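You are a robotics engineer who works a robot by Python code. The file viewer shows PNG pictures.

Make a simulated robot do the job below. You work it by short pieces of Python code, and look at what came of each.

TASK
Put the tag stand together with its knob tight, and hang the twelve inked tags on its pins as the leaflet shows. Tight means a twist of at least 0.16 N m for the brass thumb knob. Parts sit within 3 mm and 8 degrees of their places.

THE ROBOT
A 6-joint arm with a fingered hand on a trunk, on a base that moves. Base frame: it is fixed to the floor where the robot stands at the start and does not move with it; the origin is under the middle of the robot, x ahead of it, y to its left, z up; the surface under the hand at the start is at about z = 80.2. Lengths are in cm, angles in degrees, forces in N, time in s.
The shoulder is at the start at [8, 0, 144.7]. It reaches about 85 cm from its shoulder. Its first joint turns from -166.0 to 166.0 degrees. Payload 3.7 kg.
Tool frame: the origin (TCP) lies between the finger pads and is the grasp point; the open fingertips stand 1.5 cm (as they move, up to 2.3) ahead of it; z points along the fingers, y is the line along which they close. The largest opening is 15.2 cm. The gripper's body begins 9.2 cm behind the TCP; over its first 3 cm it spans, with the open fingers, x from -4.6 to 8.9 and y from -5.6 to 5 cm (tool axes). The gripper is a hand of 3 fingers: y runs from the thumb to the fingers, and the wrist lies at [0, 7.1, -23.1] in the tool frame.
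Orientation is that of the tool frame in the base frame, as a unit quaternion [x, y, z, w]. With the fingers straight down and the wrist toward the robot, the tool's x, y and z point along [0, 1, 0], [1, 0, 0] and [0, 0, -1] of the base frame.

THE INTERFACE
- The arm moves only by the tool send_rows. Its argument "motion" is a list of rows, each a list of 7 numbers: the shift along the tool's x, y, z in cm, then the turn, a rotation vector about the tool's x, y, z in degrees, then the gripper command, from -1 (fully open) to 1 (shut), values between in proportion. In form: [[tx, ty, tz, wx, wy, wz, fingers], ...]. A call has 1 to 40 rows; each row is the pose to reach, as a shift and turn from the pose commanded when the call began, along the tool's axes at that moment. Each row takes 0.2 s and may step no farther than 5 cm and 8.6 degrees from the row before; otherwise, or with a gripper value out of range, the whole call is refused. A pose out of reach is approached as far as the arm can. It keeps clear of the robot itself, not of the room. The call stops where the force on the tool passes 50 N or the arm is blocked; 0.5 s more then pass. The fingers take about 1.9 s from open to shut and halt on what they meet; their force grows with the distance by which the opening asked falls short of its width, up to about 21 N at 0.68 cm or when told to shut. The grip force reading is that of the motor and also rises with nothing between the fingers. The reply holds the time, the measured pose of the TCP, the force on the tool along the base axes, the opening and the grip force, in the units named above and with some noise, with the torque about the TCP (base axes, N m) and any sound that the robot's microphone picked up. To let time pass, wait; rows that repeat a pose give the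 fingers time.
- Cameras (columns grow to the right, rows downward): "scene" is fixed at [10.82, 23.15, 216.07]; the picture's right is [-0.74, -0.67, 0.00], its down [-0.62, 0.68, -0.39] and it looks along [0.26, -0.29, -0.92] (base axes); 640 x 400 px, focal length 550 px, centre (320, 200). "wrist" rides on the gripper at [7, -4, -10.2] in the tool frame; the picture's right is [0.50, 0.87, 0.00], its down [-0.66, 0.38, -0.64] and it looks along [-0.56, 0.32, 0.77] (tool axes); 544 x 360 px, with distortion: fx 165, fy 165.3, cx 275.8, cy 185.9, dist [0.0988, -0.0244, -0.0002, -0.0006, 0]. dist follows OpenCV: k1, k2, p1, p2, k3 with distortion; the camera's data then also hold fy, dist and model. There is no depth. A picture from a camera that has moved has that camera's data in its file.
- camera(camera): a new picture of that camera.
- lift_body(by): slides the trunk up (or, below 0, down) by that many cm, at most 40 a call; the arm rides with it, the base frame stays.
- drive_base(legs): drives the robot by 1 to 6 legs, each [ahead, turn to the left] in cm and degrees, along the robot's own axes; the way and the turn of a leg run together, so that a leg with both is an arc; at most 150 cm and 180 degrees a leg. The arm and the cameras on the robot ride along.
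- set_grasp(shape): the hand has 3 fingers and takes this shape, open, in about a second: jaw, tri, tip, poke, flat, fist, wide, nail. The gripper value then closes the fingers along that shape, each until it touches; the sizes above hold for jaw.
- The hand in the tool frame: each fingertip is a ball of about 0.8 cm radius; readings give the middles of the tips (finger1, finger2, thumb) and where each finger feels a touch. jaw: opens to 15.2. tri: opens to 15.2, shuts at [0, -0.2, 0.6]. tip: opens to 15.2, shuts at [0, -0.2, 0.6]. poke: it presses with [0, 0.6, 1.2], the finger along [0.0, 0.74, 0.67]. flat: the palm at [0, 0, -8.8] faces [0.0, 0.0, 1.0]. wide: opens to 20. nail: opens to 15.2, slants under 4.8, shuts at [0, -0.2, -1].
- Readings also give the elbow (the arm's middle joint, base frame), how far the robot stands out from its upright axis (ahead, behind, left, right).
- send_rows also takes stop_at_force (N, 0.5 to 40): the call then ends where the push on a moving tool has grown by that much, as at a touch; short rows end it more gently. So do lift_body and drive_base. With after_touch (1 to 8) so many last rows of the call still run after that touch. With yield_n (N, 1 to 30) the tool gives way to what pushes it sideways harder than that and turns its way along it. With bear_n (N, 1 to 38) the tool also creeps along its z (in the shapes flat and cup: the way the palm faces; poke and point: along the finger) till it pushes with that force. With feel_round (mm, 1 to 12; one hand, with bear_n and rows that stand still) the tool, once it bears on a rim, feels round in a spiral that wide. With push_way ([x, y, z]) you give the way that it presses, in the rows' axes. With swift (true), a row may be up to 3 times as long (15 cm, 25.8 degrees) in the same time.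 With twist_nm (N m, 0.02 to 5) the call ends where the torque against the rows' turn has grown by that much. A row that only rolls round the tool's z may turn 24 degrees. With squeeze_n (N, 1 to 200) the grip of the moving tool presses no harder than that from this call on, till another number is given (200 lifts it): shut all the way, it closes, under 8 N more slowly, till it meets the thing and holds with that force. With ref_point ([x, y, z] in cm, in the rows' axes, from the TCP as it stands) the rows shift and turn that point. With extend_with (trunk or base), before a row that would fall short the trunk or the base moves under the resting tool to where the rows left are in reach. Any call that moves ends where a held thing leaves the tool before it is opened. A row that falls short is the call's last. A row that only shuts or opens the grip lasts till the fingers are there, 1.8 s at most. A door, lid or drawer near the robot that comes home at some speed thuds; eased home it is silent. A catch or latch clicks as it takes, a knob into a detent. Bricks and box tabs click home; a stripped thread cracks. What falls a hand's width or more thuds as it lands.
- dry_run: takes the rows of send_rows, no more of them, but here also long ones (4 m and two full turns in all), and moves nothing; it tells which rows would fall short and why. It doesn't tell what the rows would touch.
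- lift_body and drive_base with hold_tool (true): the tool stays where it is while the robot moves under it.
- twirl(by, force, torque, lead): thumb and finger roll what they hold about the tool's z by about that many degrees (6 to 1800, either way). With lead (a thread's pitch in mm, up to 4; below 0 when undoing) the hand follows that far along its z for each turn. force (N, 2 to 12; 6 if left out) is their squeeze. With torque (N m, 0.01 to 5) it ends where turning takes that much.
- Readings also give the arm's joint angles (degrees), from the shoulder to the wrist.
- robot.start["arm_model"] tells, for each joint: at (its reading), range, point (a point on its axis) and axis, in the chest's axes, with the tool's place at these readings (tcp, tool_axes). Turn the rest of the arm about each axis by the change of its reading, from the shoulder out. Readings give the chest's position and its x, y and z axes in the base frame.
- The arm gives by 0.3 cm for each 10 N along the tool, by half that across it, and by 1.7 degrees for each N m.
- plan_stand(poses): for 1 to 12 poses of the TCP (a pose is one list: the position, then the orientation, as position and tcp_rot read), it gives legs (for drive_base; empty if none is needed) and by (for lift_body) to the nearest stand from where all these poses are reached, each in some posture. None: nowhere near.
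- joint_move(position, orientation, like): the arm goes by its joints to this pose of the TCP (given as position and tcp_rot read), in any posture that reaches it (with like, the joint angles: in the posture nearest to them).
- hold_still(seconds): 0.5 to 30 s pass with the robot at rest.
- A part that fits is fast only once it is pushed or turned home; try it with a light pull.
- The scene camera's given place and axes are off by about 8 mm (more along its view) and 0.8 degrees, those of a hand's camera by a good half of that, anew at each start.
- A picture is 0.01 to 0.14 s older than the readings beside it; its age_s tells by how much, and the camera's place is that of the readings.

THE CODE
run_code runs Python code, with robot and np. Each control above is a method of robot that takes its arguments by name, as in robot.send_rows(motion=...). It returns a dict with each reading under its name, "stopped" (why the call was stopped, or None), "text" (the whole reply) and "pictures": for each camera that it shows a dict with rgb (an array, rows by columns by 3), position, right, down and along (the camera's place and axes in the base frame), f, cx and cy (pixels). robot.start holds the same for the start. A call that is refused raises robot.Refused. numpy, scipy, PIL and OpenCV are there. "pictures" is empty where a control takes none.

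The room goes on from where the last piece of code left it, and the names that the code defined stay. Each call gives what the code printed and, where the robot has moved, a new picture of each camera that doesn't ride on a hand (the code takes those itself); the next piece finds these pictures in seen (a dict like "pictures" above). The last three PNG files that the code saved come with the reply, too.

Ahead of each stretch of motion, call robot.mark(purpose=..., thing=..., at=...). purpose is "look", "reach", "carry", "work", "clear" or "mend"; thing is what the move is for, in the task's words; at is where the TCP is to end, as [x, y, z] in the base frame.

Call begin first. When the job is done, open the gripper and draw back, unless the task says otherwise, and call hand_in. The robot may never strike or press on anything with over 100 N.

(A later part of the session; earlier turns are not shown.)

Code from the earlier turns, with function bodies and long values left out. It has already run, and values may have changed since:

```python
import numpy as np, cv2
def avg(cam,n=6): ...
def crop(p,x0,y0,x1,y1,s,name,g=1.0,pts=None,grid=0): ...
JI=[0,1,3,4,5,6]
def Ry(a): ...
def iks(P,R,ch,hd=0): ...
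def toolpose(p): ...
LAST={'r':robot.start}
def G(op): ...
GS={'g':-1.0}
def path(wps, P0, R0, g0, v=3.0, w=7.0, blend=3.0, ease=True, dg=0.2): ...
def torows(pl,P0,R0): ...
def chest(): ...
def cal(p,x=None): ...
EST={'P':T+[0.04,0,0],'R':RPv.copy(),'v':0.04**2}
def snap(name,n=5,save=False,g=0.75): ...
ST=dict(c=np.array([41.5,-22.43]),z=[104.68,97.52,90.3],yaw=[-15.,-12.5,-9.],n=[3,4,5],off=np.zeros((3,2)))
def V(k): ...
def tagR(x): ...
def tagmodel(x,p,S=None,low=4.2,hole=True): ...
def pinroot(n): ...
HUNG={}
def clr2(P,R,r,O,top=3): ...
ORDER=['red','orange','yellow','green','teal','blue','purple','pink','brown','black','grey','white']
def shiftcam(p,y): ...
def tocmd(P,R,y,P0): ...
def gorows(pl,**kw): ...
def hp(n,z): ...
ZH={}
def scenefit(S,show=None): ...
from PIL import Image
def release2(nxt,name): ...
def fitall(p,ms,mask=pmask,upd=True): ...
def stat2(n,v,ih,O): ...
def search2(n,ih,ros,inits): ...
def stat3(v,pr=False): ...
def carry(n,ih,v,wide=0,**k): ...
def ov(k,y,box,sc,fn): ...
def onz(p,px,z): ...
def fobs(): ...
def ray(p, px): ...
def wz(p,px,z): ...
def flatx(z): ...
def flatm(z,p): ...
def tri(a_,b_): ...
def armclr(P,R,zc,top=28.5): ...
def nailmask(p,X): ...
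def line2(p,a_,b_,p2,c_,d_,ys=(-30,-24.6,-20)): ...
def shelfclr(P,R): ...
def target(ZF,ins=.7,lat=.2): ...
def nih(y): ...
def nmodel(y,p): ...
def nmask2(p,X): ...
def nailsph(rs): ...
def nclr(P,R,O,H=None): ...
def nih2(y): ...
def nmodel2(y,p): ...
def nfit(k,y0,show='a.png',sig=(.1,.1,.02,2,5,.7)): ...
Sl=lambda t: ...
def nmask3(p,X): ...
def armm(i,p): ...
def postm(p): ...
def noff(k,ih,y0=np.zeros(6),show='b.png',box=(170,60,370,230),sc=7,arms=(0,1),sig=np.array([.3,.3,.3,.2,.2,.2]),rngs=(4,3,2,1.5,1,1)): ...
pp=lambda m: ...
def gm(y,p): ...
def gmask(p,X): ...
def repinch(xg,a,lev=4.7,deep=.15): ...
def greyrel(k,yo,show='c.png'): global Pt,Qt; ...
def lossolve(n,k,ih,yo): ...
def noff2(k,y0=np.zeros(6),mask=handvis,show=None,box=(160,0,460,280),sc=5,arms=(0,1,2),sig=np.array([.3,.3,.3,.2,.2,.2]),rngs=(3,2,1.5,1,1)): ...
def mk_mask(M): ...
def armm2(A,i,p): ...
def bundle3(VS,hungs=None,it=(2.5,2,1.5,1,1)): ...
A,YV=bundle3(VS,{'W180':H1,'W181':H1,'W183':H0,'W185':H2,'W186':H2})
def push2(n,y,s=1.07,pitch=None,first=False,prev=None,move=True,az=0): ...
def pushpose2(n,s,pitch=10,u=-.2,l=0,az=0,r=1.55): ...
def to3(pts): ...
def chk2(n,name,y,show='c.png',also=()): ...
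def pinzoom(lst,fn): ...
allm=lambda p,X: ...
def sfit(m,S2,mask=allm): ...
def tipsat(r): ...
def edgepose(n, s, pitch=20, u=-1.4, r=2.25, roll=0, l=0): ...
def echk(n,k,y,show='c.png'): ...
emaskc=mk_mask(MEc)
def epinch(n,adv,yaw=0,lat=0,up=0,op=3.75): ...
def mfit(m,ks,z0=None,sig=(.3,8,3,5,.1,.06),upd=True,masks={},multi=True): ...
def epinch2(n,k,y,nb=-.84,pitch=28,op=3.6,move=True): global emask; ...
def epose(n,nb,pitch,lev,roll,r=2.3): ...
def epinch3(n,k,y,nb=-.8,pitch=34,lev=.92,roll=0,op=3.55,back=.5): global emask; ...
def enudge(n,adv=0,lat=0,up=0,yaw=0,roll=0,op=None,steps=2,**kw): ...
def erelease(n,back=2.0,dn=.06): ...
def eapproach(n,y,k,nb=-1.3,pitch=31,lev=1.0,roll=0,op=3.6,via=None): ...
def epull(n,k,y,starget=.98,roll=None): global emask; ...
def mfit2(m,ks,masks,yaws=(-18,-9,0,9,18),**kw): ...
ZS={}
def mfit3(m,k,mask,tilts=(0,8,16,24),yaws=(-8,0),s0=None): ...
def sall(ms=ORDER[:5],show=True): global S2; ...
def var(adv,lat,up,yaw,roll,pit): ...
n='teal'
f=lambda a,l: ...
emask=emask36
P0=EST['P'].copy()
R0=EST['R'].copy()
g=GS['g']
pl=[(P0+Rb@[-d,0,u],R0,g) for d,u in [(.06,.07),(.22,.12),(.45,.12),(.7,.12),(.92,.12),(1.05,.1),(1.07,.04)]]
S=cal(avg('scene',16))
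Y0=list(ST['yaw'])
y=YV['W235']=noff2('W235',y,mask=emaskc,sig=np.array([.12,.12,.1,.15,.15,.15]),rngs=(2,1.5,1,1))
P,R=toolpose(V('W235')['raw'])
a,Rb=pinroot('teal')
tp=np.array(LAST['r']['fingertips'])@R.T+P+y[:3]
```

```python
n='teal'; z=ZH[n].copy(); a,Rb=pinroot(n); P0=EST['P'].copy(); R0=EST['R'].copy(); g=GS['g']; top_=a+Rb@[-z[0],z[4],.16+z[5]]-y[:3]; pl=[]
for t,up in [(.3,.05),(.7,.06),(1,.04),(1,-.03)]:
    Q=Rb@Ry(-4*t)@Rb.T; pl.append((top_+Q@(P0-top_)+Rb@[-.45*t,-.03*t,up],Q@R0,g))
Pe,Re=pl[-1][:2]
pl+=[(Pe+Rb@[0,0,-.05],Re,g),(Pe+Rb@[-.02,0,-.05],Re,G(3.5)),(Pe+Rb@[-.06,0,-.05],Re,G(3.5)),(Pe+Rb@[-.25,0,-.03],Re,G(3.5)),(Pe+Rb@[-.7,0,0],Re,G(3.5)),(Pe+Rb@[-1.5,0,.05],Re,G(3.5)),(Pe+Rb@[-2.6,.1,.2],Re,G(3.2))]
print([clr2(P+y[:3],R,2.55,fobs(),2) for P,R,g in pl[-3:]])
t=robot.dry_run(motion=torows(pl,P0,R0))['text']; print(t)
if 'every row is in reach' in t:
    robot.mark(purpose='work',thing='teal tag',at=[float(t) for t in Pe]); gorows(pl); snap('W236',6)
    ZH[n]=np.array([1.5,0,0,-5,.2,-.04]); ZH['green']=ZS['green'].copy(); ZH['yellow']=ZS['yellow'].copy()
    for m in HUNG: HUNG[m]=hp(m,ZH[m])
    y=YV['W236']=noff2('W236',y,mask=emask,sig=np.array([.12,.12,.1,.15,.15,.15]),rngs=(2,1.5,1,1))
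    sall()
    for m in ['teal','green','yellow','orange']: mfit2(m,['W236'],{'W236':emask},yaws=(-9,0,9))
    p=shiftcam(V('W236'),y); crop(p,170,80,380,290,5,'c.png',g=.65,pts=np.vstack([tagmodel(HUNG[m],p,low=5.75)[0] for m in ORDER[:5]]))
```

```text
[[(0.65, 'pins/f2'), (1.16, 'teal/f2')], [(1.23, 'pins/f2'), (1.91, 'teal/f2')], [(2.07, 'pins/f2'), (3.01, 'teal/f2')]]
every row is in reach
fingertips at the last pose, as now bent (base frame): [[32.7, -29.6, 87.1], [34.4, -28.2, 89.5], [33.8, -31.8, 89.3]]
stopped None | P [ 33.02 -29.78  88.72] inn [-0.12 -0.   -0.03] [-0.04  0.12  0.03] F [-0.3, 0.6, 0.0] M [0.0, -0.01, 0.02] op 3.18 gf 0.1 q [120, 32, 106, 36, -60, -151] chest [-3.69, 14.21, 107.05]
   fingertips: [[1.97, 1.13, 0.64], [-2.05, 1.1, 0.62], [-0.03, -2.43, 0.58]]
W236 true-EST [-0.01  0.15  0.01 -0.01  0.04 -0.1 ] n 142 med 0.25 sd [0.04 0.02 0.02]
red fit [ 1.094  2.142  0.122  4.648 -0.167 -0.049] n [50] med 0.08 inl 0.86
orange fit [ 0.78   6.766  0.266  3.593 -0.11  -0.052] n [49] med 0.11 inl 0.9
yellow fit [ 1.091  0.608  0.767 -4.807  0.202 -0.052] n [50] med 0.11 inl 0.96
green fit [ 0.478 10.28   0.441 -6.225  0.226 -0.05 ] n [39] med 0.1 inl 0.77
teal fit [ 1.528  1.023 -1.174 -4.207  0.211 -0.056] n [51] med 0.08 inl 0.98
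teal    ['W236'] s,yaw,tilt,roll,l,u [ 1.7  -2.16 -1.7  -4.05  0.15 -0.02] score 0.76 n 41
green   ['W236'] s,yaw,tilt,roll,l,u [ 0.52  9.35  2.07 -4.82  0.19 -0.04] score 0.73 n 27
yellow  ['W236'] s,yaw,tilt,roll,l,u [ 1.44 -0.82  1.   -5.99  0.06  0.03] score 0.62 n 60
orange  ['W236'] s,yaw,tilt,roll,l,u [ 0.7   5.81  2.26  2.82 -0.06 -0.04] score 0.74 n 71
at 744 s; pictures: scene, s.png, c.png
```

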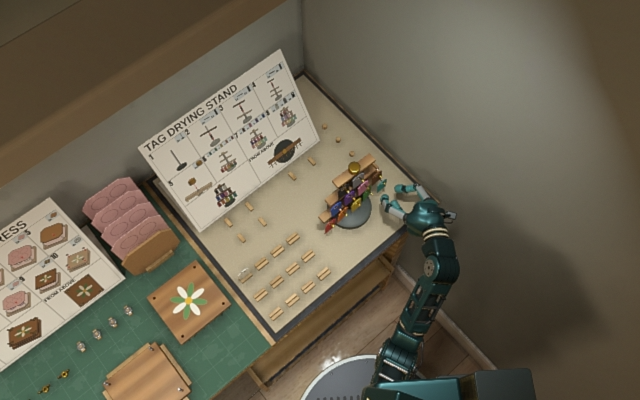

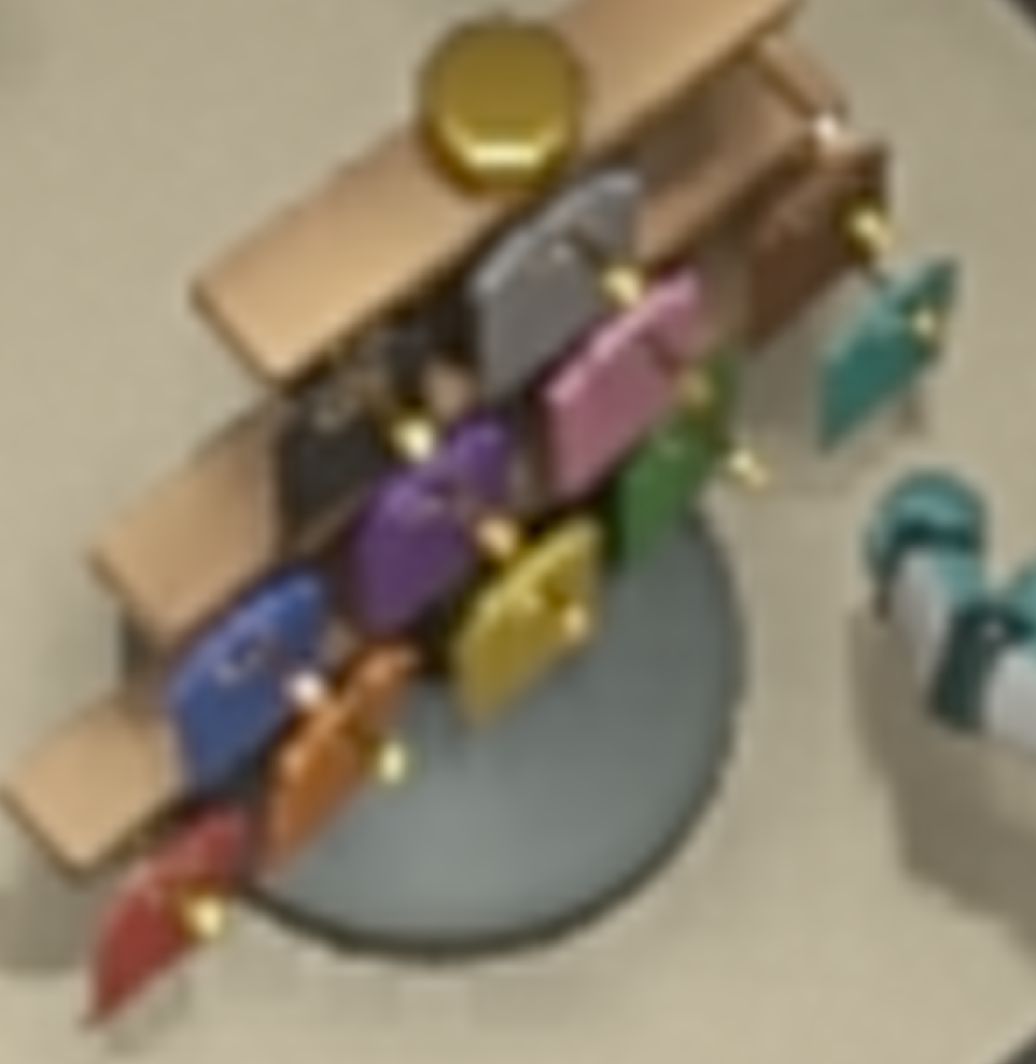

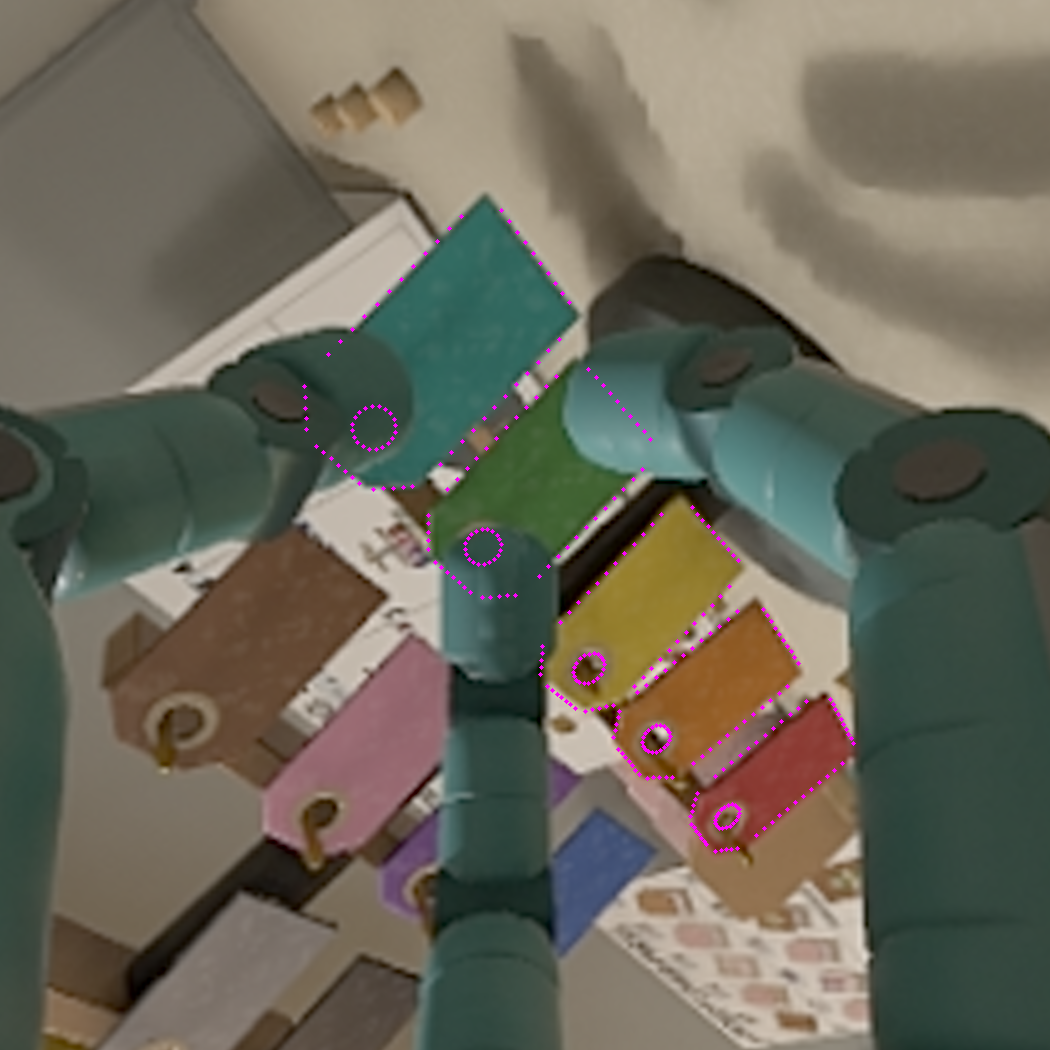

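```python
ZH['teal']=np.array([1.6,0,0,-4.2,.19,-.04]); ZH['green']=np.array([.5,10,0,-5.6,.21,-.04]); ZH['yellow']=np.array([1.15,0,0,-5.3,.2,-.04]); ZH['orange']=np.array([.78,6.5,0,3.5,-.1,-.04])
for m in HUNG: HUNG[m]=hp(m,ZH[m])
n='green'; O=fobs(); O.pop(n); c,h=chest()
for yw in (2,5,8):
  for pitch,roll,lev in ((31,0,1.0),(31,-3,1.0),(35,-3,1.0),(35,-5,.9)):
    z0=ZH[n].copy(); ZH[n][1]=yw; P,R=epose(n,-.68,pitch,lev,roll,r=2.5); ZH[n]=z0
    print(yw,pitch,roll,clr2(P,R,2.5,O,6),[np.round(q[JI]).astype(int).tolist() for q in iks(P,R,c,h) if q[5]<0])
```

```text
2 31 0 [(-0.56, 'teal/thumb'), (-0.39, 'yellow/f2'), (0.22, 'pins/f2'), (0.29, 'brown/thumb'), (0.29, 'stand/thumb'), (0.56, 'pink/f2')] [[114, 32, 108, 33, -62, -153]]
2 31 -3 [(-0.43, 'yellow/f2'), (-0.41, 'teal/thumb'), (0.08, 'pins/f2'), (0.17, 'brown/thumb'), (0.29, 'stand/thumb'), (0.66, 'pink/f2')] [[114, 31, 109, 33, -60, -155]]
2 35 -3 [(-0.46, 'yellow/f2'), (-0.38, 'teal/thumb'), (0.03, 'brown/thumb'), (0.08, 'pins/f2'), (0.29, 'stand/thumb'), (0.53, 'pink/f2')] [[113, 33, 109, 30, -65, -155]]
2 35 -5 [(-0.47, 'yellow/f2'), (-0.21, 'teal/thumb'), (-0.1, 'brown/thumb'), (0.04, 'pins/f2'), (0.29, 'stand/thumb'), (0.55, 'pink/f2')] [[112, 33, 110, 30, -64, -156]]
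5 31 0 [(-0.62, 'teal/thumb'), (-0.26, 'yellow/f2'), (0.17, 'brown/thumb'), (0.17, 'stand/thumb'), (0.24, 'pins/thumb'), (0.72, 'pink/f2')] [[115, 33, 105, 38, -62, -156]]
5 31 -3 [(-0.47, 'teal/thumb'), (-0.29, 'yellow/f2'), (0.03, 'brown/thumb'), (0.17, 'stand/thumb'), (0.19, 'pins/f2'), (0.81, 'pink/f2')] [[115, 32, 106, 38, -61, -159]]
5 35 -3 [(-0.43, 'teal/thumb'), (-0.32, 'yellow/f2'), (-0.1, 'brown/thumb'), (0.17, 'stand/thumb'), (0.21, 'pins/f2'), (0.68, 'pink/f2')] [[114, 34, 106, 35, -65, -158]]
5 35 -5 [(-0.33, 'yellow/f2'), (-0.25, 'brown/thumb'), (-0.24, 'teal/thumb'), (0.16, 'pins/f2'), (0.18, 'stand/thumb'), (0.7, 'pink/f2')] [[114, 34, 107, 35, -64, -159]]
8 31 0 [(-0.64, 'teal/thumb'), (-0.14, 'yellow/f2'), (0.02, 'brown/thumb'), (0.05, 'stand/thumb'), (0.31, 'pins/thumb'), (0.88, 'pink/f2')] [[116, 34, 102, 42, -63, -159]]
8 31 -3 [(-0.5, 'teal/thumb'), (-0.15, 'yellow/f2'), (-0.09, 'brown/thumb'), (0.05, 'stand/thumb'), (0.29, 'pins/f2'), (0.97, 'pink/f2')] [[116, 34, 103, 43, -61, -162]]
8 35 -3 [(-0.44, 'teal/thumb'), (-0.25, 'brown/thumb'), (-0.17, 'yellow/f2'), (0.06, 'stand/thumb'), (0.31, 'pins/f2'), (0.84, 'pink/f2')] [[115, 35, 104, 39, -66, -161]]
8 35 -5 [(-0.38, 'brown/thumb'), (-0.26, 'teal/thumb'), (-0.18, 'yellow/f2'), (0.06, 'stand/thumb'), (0.25, 'pins/f2'), (0.86, 'pink/f2')] [[115, 35, 105, 39, -64, -163]]
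at 744 s; pictures: none, as the robot has not moved
```

```python
z0=ZH[n].copy(); ZH[n][1]=4; y1=np.array([.06,.08,.03,0,.03,-.05])
a,Rb=pinroot(n); P0,R0=EST['P'].copy(),EST['R'].copy(); Pe,Re=epose(n,-1.5,30,1.0,0,r=2.5); ZH[n]=z0
f=lambda ds:(*tocmd(Pe-Rb[:,0]*ds,Re,y1,P0),G(3.45))
pl=path([f(1.9),f(.6),f(0)],P0,R0,GS['g'],[1.5,.7,.35],7,1.2,True,.2)
ms=[clr2(P+y1[:3],R,.8+(1-g)*3.8,O,1)[0] for P,R,g in pl]; t=robot.dry_run(motion=torows(pl,P0,R0))['text']; print(ms,t)
if min(ms)[0]>.1 and 'every row is in reach' in t:
    robot.mark(purpose='mend',thing='green tag',at=[float(t) for t in pl[-1][0]]); gorows(pl); snap('W237',6); y=echk(n,'W237',y1); print(LAST['r']['fingertips']); ZH['teal'][0]=1.55; sall()
```

```text
[(1.86, 'pins/f2'), (1.23, 'pins/f2'), (1.25, 'pins/thumb'), (0.99, 'teal/thumb'), (0.4, 'teal/thumb'), (-0.02, 'teal/thumb'), (-0.29, 'teal/thumb'), (-0.39, 'teal/thumb')] every row is in reach
fingertips at the last pose, as now bent (base frame): [[36.0, -26.3, 86.4], [37.8, -24.4, 89.4], [37.6, -28.5, 89.4]]
at 744 s; pictures: scene
```

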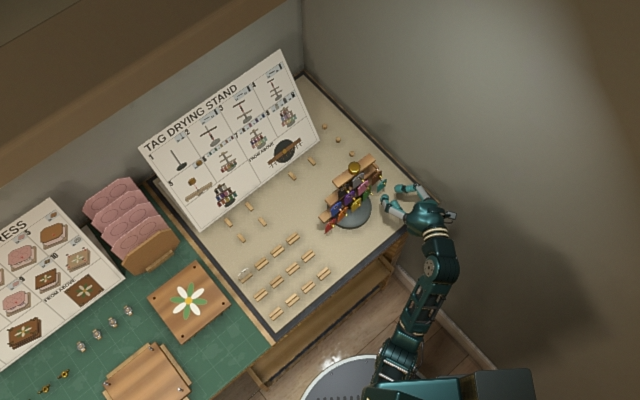

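```python
pl=path([f(1.9),f(.9),f(0)],P0,R0,GS['g'],[1.5,.7,.25],7,1.2,True,.2)
robot.mark(purpose='mend',thing='green tag',at=[float(t) for t in pl[-1][0]]); gorows(pl); snap('W237',6); y=echk(n,'W237',y1); print(LAST['r']['fingertips']); mfit2('teal',['W237'],{'W237':emask},yaws=(-24,-16,-8,0)); sall(ORDER[:3])
```

```text
stopped None | P [ 36.65 -26.41  88.63] inn [ 0.21 -0.06 -0.06] [ 0.23  0.09 -0.28] F [-0.1, -0.2, -0.7] M [0.02, -0.01, 0.03] op 3.25 gf 0.0 q [116, 32, 107, 38, -62, -155] chest [-3.69, 14.21, 107.05]
   fingertips: [[2.17, 1.35, 0.66], [-2.1, 1.16, 0.64], [-0.02, -2.43, 0.6]]
W237 true-EST [ 0.1  -0.06  0.01  0.11  0.03 -0.11] n 133 med 0.43 sd [0.04 0.01 0.01]
green   ['W237'] s,yaw,tilt,roll,l,u [ 0.49 10.18  1.62 -5.32  0.2  -0.05] score 0.67 n 58
 balls on tag (n,left,up) [[-1.1, 2.04, -0.91], [-1.59, -2.07, -1.3]]
[[2.17, 1.35, 0.66], [-2.1, 1.16, 0.64], [-0.02, -2.43, 0.6]]
teal    ['W237'] s,yaw,tilt,roll,l,u [  1.35 -16.74  -0.88  -4.64   0.12  -0.07] score 0.64 n 62
red fit [ 1.11   2.937  0.042  4.68  -0.169 -0.049] n [50] med 0.14 inl 0.88
orange fit [ 0.802  5.815  0.051  3.483 -0.119 -0.05 ] n [48] med 0.08 inl 0.92
yellow fit [ 1.11  -1.461  0.861 -5.486  0.182 -0.049] n [50] med 0.18 inl 0.86
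at 747 s; pictures: scene, c.png, s.png
```

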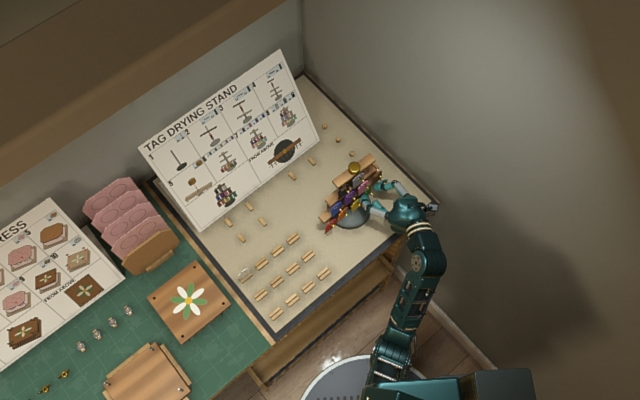

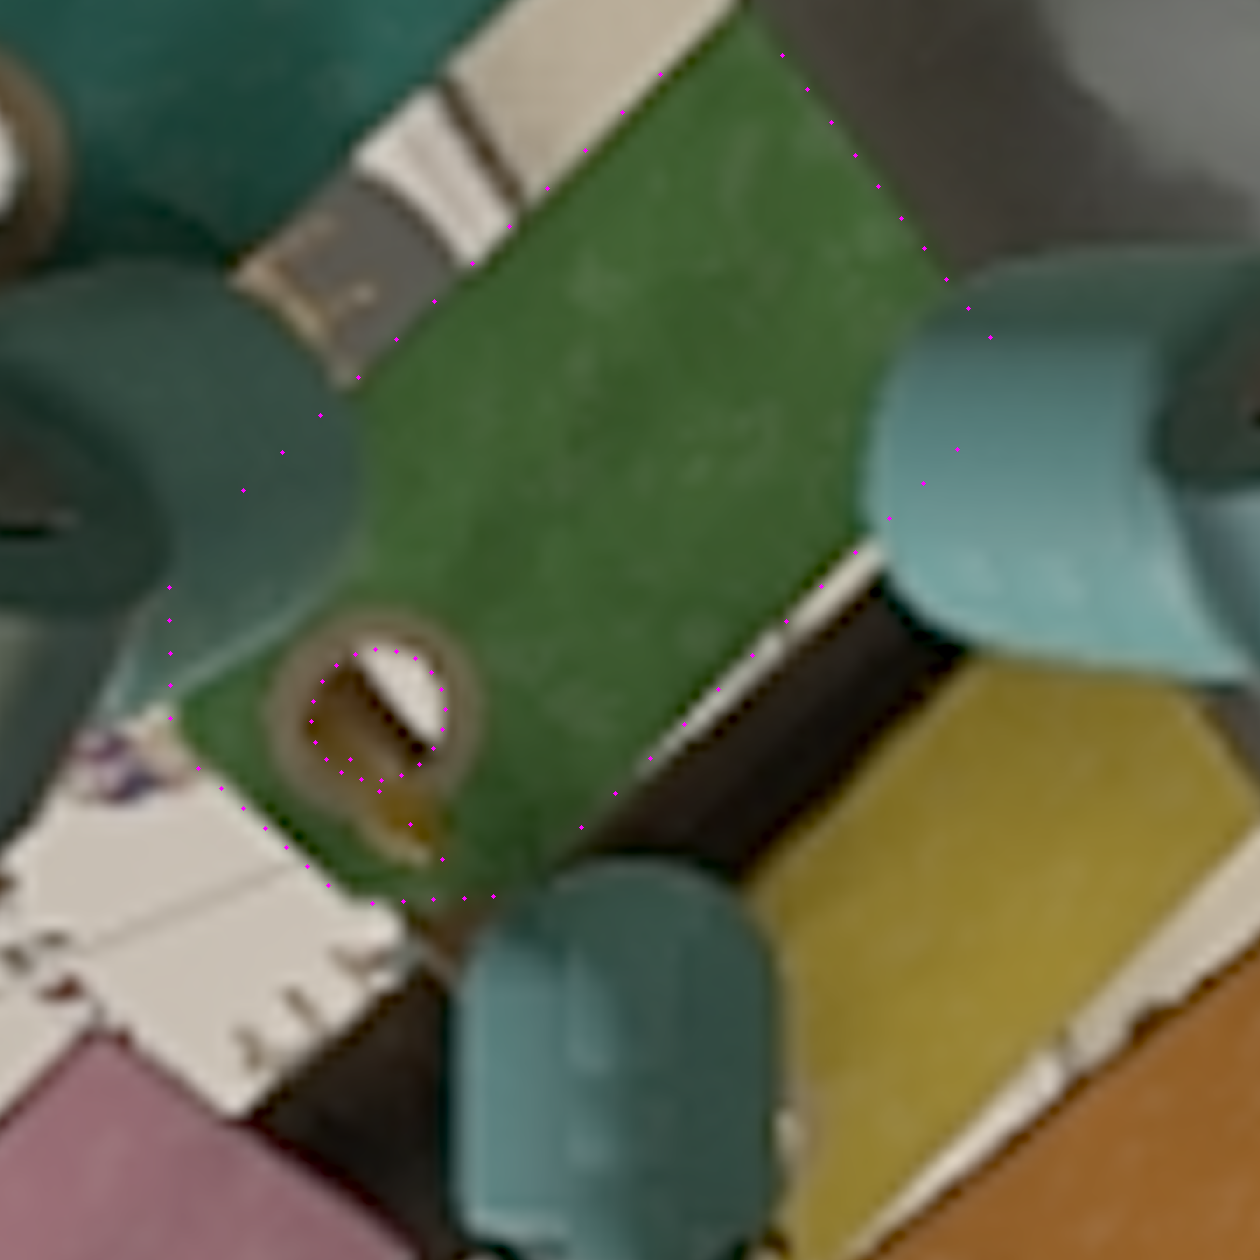

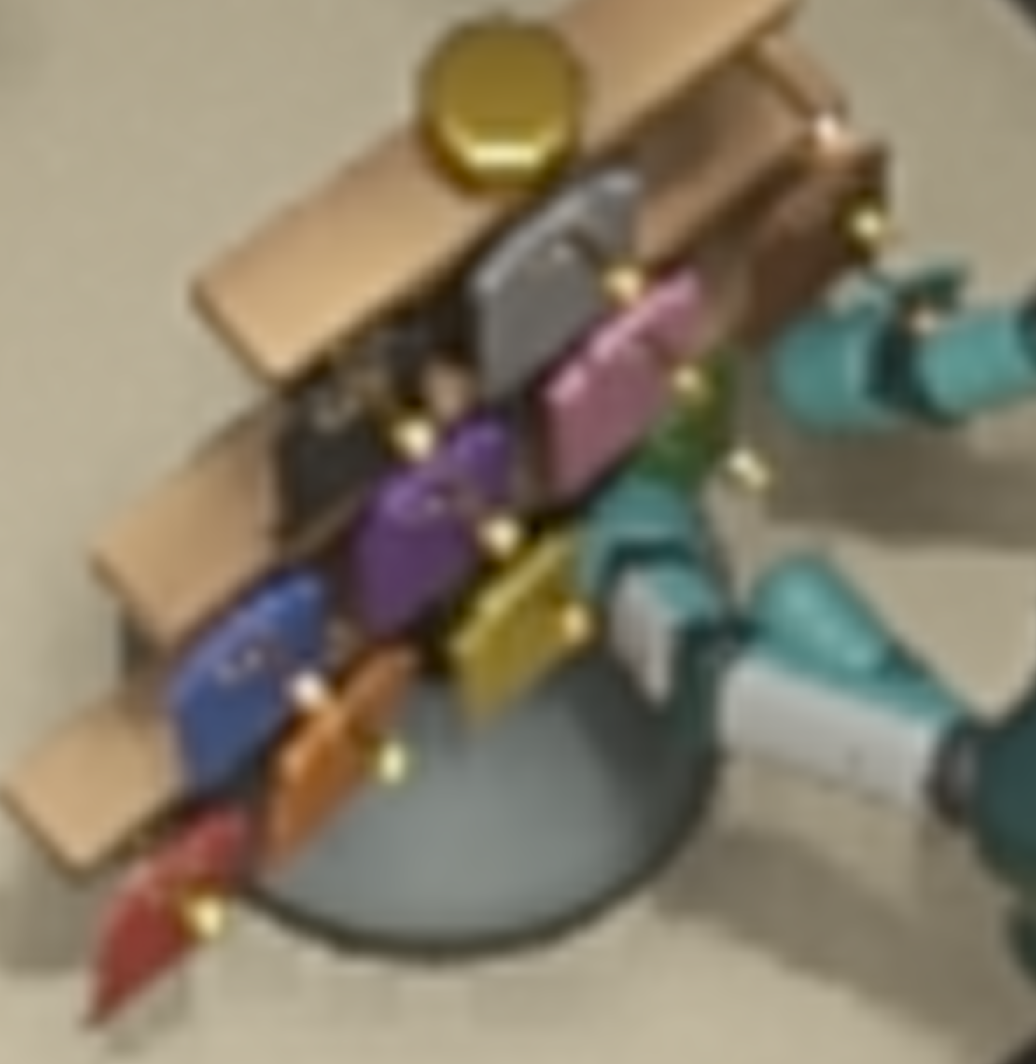

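```python
robot.mark(purpose='mend',thing='green tag',at=[float(t) for t in EST['P']+Rb[:,0]*.58]); enudge(n,adv=.58,lat=.03,yaw=2,steps=4); snap('W238',6)
y=YV['W238']=noff2('W238',y,mask=emask,sig=np.array([.12,.12,.1,.15,.15,.15]),rngs=(2,1.5,1,1)); mfit2('teal',['W238'],{'W238':emask},yaws=(-34,-26,-18)); mfit3(n,'W238',emask,tilts=(0,),yaws=(3,10)); sall(ORDER[:3])
```

```text
stopped None | P [ 37.22 -26.5   88.6 ] inn [-0.   -0.01 -0.1 ] [ 0.13  0.08 -0.09] F [0.1, 0.3, -0.2] M [-0.03, 0.01, 0.01] op 3.25 gf 0.1 q [116, 33, 104, 41, -62, -157] chest [-3.68, 14.21, 107.05]
   fingertips: [[2.17, 1.35, 0.66], [-2.1, 1.16, 0.64], [-0.02, -2.43, 0.6]]
W238 true-EST [ 0.11 -0.02  0.01  0.06  0.02 -0.03] n 128 med 0.33 sd [0.03 0.01 0.01]
teal    ['W238'] s,yaw,tilt,roll,l,u [  1.04 -26.7   -0.72  -4.55   0.16  -0.04] score 0.67 n 62
green   ['W238'] s,yaw,tilt,roll,l,u [ 0.2  14.89  4.46 -5.03  0.26 -0.05] score 0.68 n 53
 balls on tag [[-0.68, 2.07, -0.99], [-1.36, -2.01, -1.39]]
red fit [ 1.102  1.918  0.195  4.65  -0.16  -0.05 ] n [50] med 0.07 inl 0.84
orange fit [ 0.794  6.005  0.094  3.91  -0.108 -0.052] n [49] med 0.09 inl 0.88
yellow fit [ 1.058 -0.781  1.001 -5.188  0.205 -0.052] n [50] med 0.19 inl 0.8
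at 748 s; pictures: scene, c.png, s.png
```

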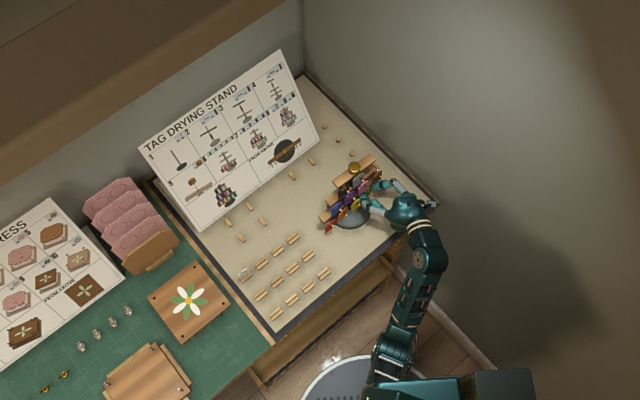

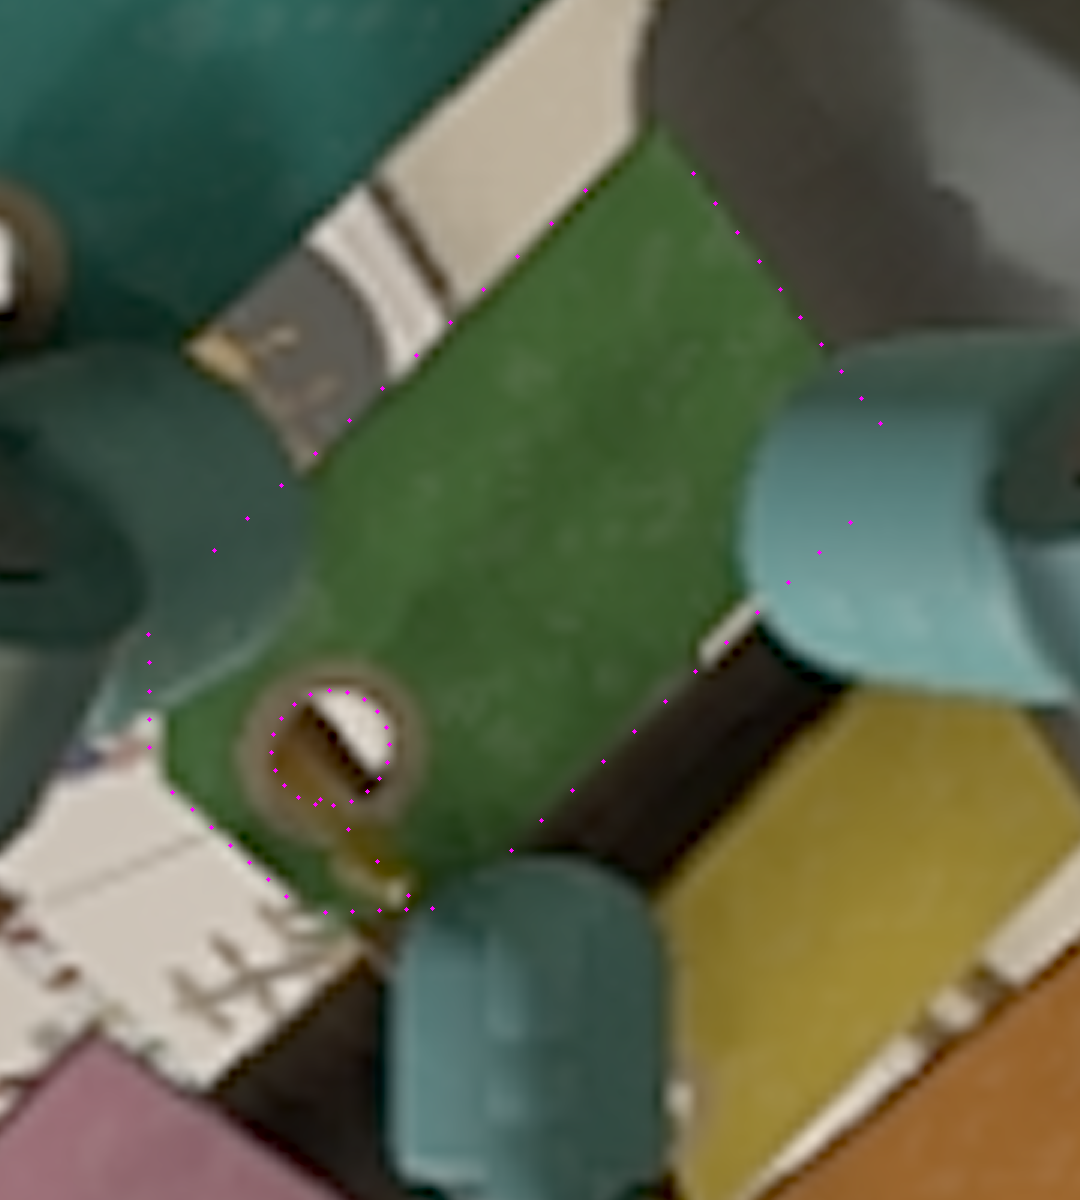

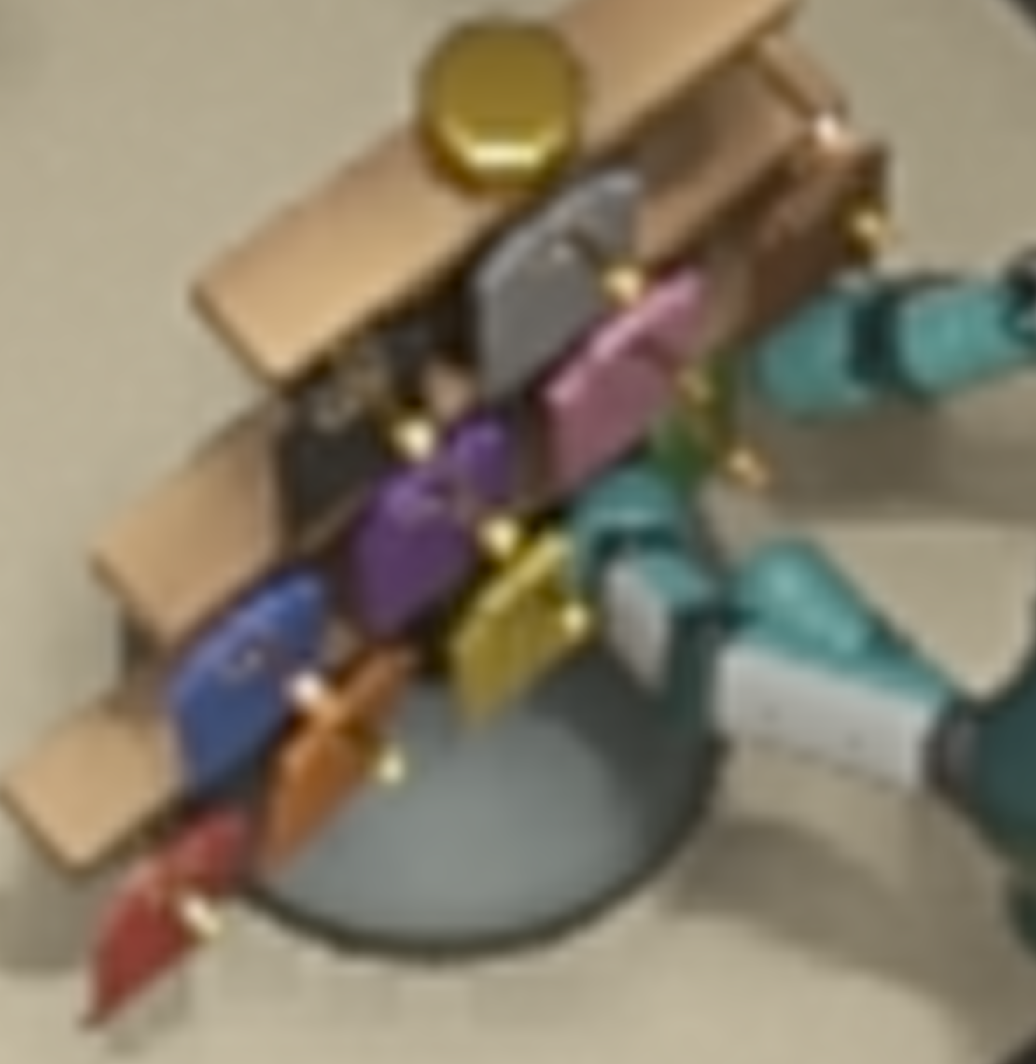

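```python
for s0,yw in ((.5,10),(.45,6),(.35,10),(.4,3)):
    mfit('green',['W238'],z0=np.r_[s0,yw,0,-5.4,.21,-.04],masks={'W238':emask},upd=False,multi=False,sig=(.3,8,.5,1,.04,.03))
for s0,yw in ((.5,10),(.35,10)):
    mfit('green',['W237'],z0=np.r_[s0,yw,0,-5.4,.21,-.04],masks={'W237':emask},upd=False,multi=False,sig=(.3,8,.5,1,.04,.03))
z=mfit('green',['W238'],z0=np.r_[.45,8,0,-5.4,.21,-.04],masks={'W238':emask},multi=False,sig=(.3,8,.5,1,.04,.03))
P,R=toolpose(V('W238')['raw']); a,Rb=pinroot('green'); tp=np.array(LAST['r']['fingertips'])@R.T+P+y[:3]; print(np.round(((tp-a)@Rb)*[-1,1,1],2)); x_=HUNG['green']; print(np.round((tp[1:]-x_[:3])@tagR(x_),2))
ims=[crop(shiftcam(V(k),YV[k]),225,115,315,215,8,None,g=.55,pts=tagmodel(hp('green',np.r_[.49,10,0,-5.3,.2,-.04]),shiftcam(V(k),YV[k]),low=5.75)[0]) for k in ('W237','W238')]
Image.fromarray(np.hstack(ims)).save('c.png')
```

```text
green   ['W238'] s,yaw,tilt,roll,l,u [ 0.39 12.48  0.38 -4.91  0.19 -0.06] score 0.62 n 55
green   ['W238'] s,yaw,tilt,roll,l,u [ 0.39 12.32  0.38 -4.93  0.19 -0.06] score 0.63 n 55
green   ['W238'] s,yaw,tilt,roll,l,u [ 0.39 12.48  0.4  -4.91  0.19 -0.06] score 0.62 n 55
green   ['W238'] s,yaw,tilt,roll,l,u [ 0.39 12.49  0.38 -4.91  0.19 -0.06] score 0.62 n 55
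green   ['W237'] s,yaw,tilt,roll,l,u [ 0.54 10.07  0.4  -5.03  0.18 -0.06] score 0.67 n 58
green   ['W237'] s,yaw,tilt,roll,l,u [ 0.54 10.07  0.4  -5.07  0.18 -0.06] score 0.67 n 58
green   ['W238'] s,yaw,tilt,roll,l,u [ 0.39 12.43  0.39 -4.9   0.19 -0.06] score 0.62 n 55
[[ 3.09 -0.12 -3.7 ]
 [ 1.42  2.03 -0.41]
 [ 1.03 -2.1  -0.4 ]]
[[-0.61  2.05 -0.93]
 [-1.12 -2.05 -1.28]]
at 748 s; pictures: c.png
```

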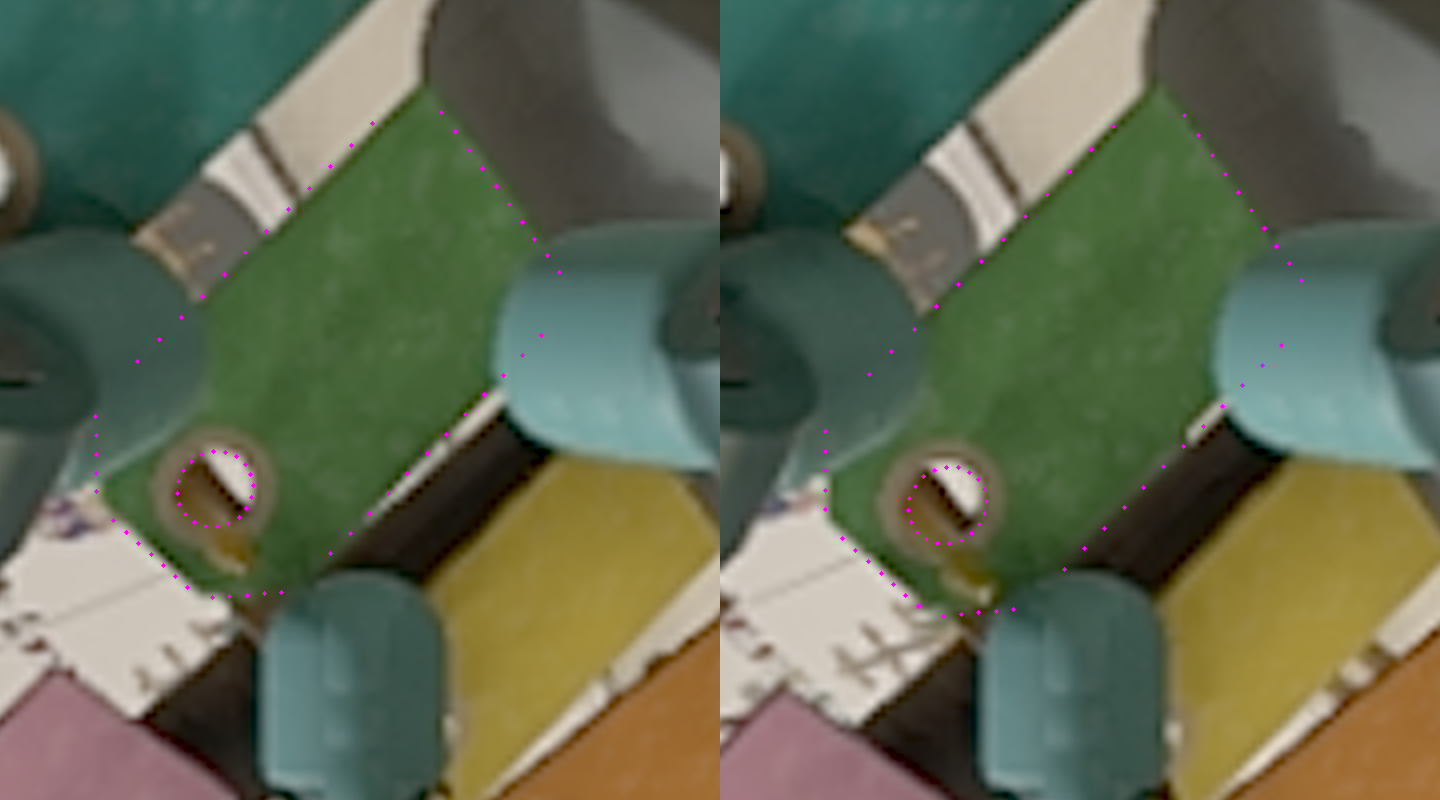

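```python
n='green'; Rb=pinroot(n)[1]; P0,R0=EST['P'].copy(),EST['R'].copy(); T_=np.array(LAST['r']['fingertips']); m=T_[2]
O=fobs(); O.pop(n); P,R=var(0,-.1,-.08,-2.2,0,0); print(clr2(P+y[:3],R,2.65,O,6))
pl=[(*var(-.08,0,-.04,0,0,0),G(3.78)),(*var(-.05,-.08,-.08,-1,0,0),G(3.78)),(P,R,G(3.78))]
robot.mark(purpose='mend',thing='green tag',at=[float(t) for t in P]); gorows(pl); snap('W239',6)
def gchk(n,k,y,mask,z0,others=()):
    y=YV[k]=noff2(k,y,mask=mask,sig=np.array([.12,.12,.1,.15,.15,.15]),rngs=(2,1.5,1,1)); z=mfit(n,[k],z0=z0,masks={k:mask},multi=False,sig=(.3,8,.7,1.5,.05,.03))
    P,R=toolpose(V(k)['raw']); a,Rb=pinroot(n); tp=np.array(LAST['r']['fingertips'])@R.T+P+y[:3]; x_=HUNG[n]; print('balls s,l,u',np.round(((tp[1:]-a)@Rb)*[-1,1,1],2).tolist(),'on tag',np.round((tp[1:]-x_[:3])@tagR(x_),2).tolist())
    p=shiftcam(V(k),y); crop(p,225,115,315,215,12,'c.png',g=.55,pts=tagmodel(x_,p,low=5.75)[0]); return y
y=gchk(n,'W239',y,emask,np.r_[.38,8,0,-5.2,.2,-.04]); mfit2('teal',['W239'],{'W239':emask},yaws=(-34,-26))
```

```text
[(-0.29, 'yellow/f2'), (-0.1, 'teal/thumb'), (-0.04, 'pins/thumb'), (0.18, 'stand/thumb'), (0.34, 'brown/thumb'), (0.7, 'pink/f2')]
stopped None | P [ 37.28 -26.55  88.52] inn [-0.05  0.04  0.01] [0.06 0.09 0.21] F [-0.2, 0.0, -0.1] M [-0.01, -0.02, 0.0] op 3.61 gf 0.1 q [115, 32, 106, 38, -61, -155] chest [-3.7, 14.21, 107.05]
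   fingertips: [[2.39, 1.48, 0.6], [-2.32, 1.25, 0.62], [-0.09, -2.65, 0.51]] | touch: [-, -, [-0.45, -2.89, 1.62]]
W239 true-EST [ 0.05 -0.05  0.08  0.02 -0.09 -0.  ] n 133 med 0.33 sd [0.03 0.01 0.01]
green   ['W239'] s,yaw,tilt,roll,l,u [ 0.35  5.83  0.49 -5.22  0.19 -0.06] score 0.71 n 54
balls s,l,u [[1.3, 2.11, -0.27], [1.09, -2.38, -0.21]] on tag [[-0.74, 2.04, -0.78], [-0.99, -2.44, -1.13]]
teal    ['W239'] s,yaw,tilt,roll,l,u [  1.02 -31.91  -1.08  -4.13   0.13  -0.06] score 0.65 n 62
at 749 s; pictures: scene, c.png
```

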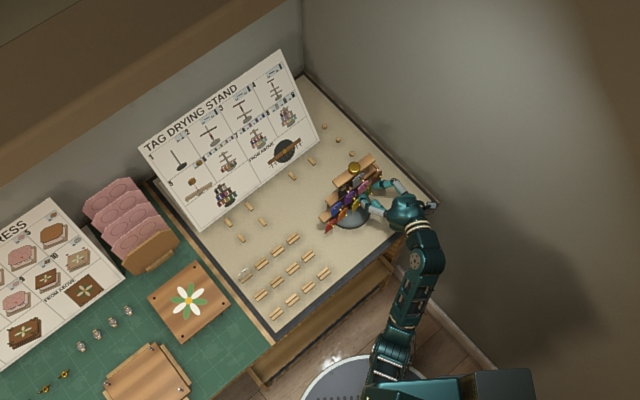

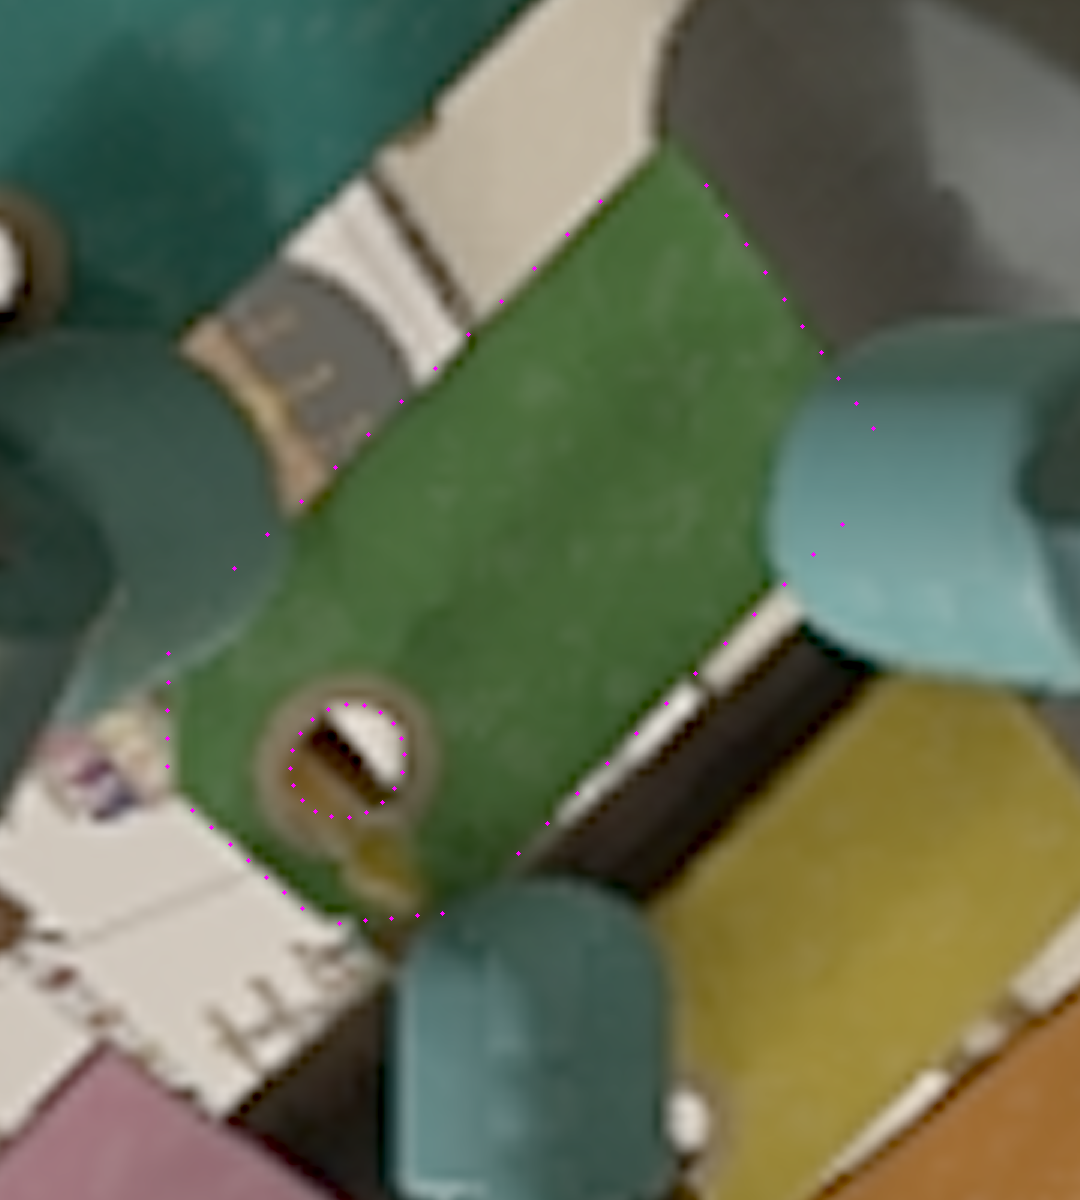

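```python
P0,R0=EST['P'].copy(),EST['R'].copy(); f=lambda a,l:P0+Rb@[a,l,-.04]
robot.mark(purpose='reach',thing='green tag',at=[float(t) for t in f(.07,.17)])
r=gorows([(f(0,.13),R0,GS['g']),(f(.07,.17),R0,G(2.35)),(f(.07,.17),R0,G(2.35)),(f(.07,.17),R0,G(2.35)),(f(.07,.17),R0,G(2.35))],squeeze_n=3)
snap('W240',6); y=YV['W240']=noff2('W240',y,mask=emaskc,sig=np.array([.12,.12,.1,.15,.15,.15]),rngs=(2,1.5,1,1)); mfit3(n,'W240',emaskc,tilts=(0,8,16),yaws=(3,),s0=.3)
```

```text
stopped None | P [ 37.37 -26.4   88.5 ] inn [ 0.01 -0.03  0.05] [ 0.02 -0.01  0.18] F [0.8, 0.1, 0.5] M [-0.01, -0.03, -0.02] op 2.56 gf 2.7 q [115, 32, 106, 38, -61, -155] chest [-3.69, 14.21, 107.05]
   mean force: [0.35, 0.06, 0.15] | fingertips: [[1.55, 0.91, 0.51], [-1.77, 0.99, 0.65], [-0.01, -1.95, 0.6]] | touch: [-, [-1.78, 0.69, 1.43], [-0.35, -2.24, 1.4]]
W240 true-EST [ 0.09 -0.    0.07  0.04 -0.06 -0.02] n 125 med 0.34 sd [0.03 0.01 0.01]
green   ['W240'] s,yaw,tilt,roll,l,u [ 0.34  1.63 10.61 -9.22  0.14 -0.06] score 0.64 n 52
 balls on tag [[-0.77, 1.82, -1.19], [-0.71, -1.56, -1.76]]
at 751 s; pictures: scene, c.png
```

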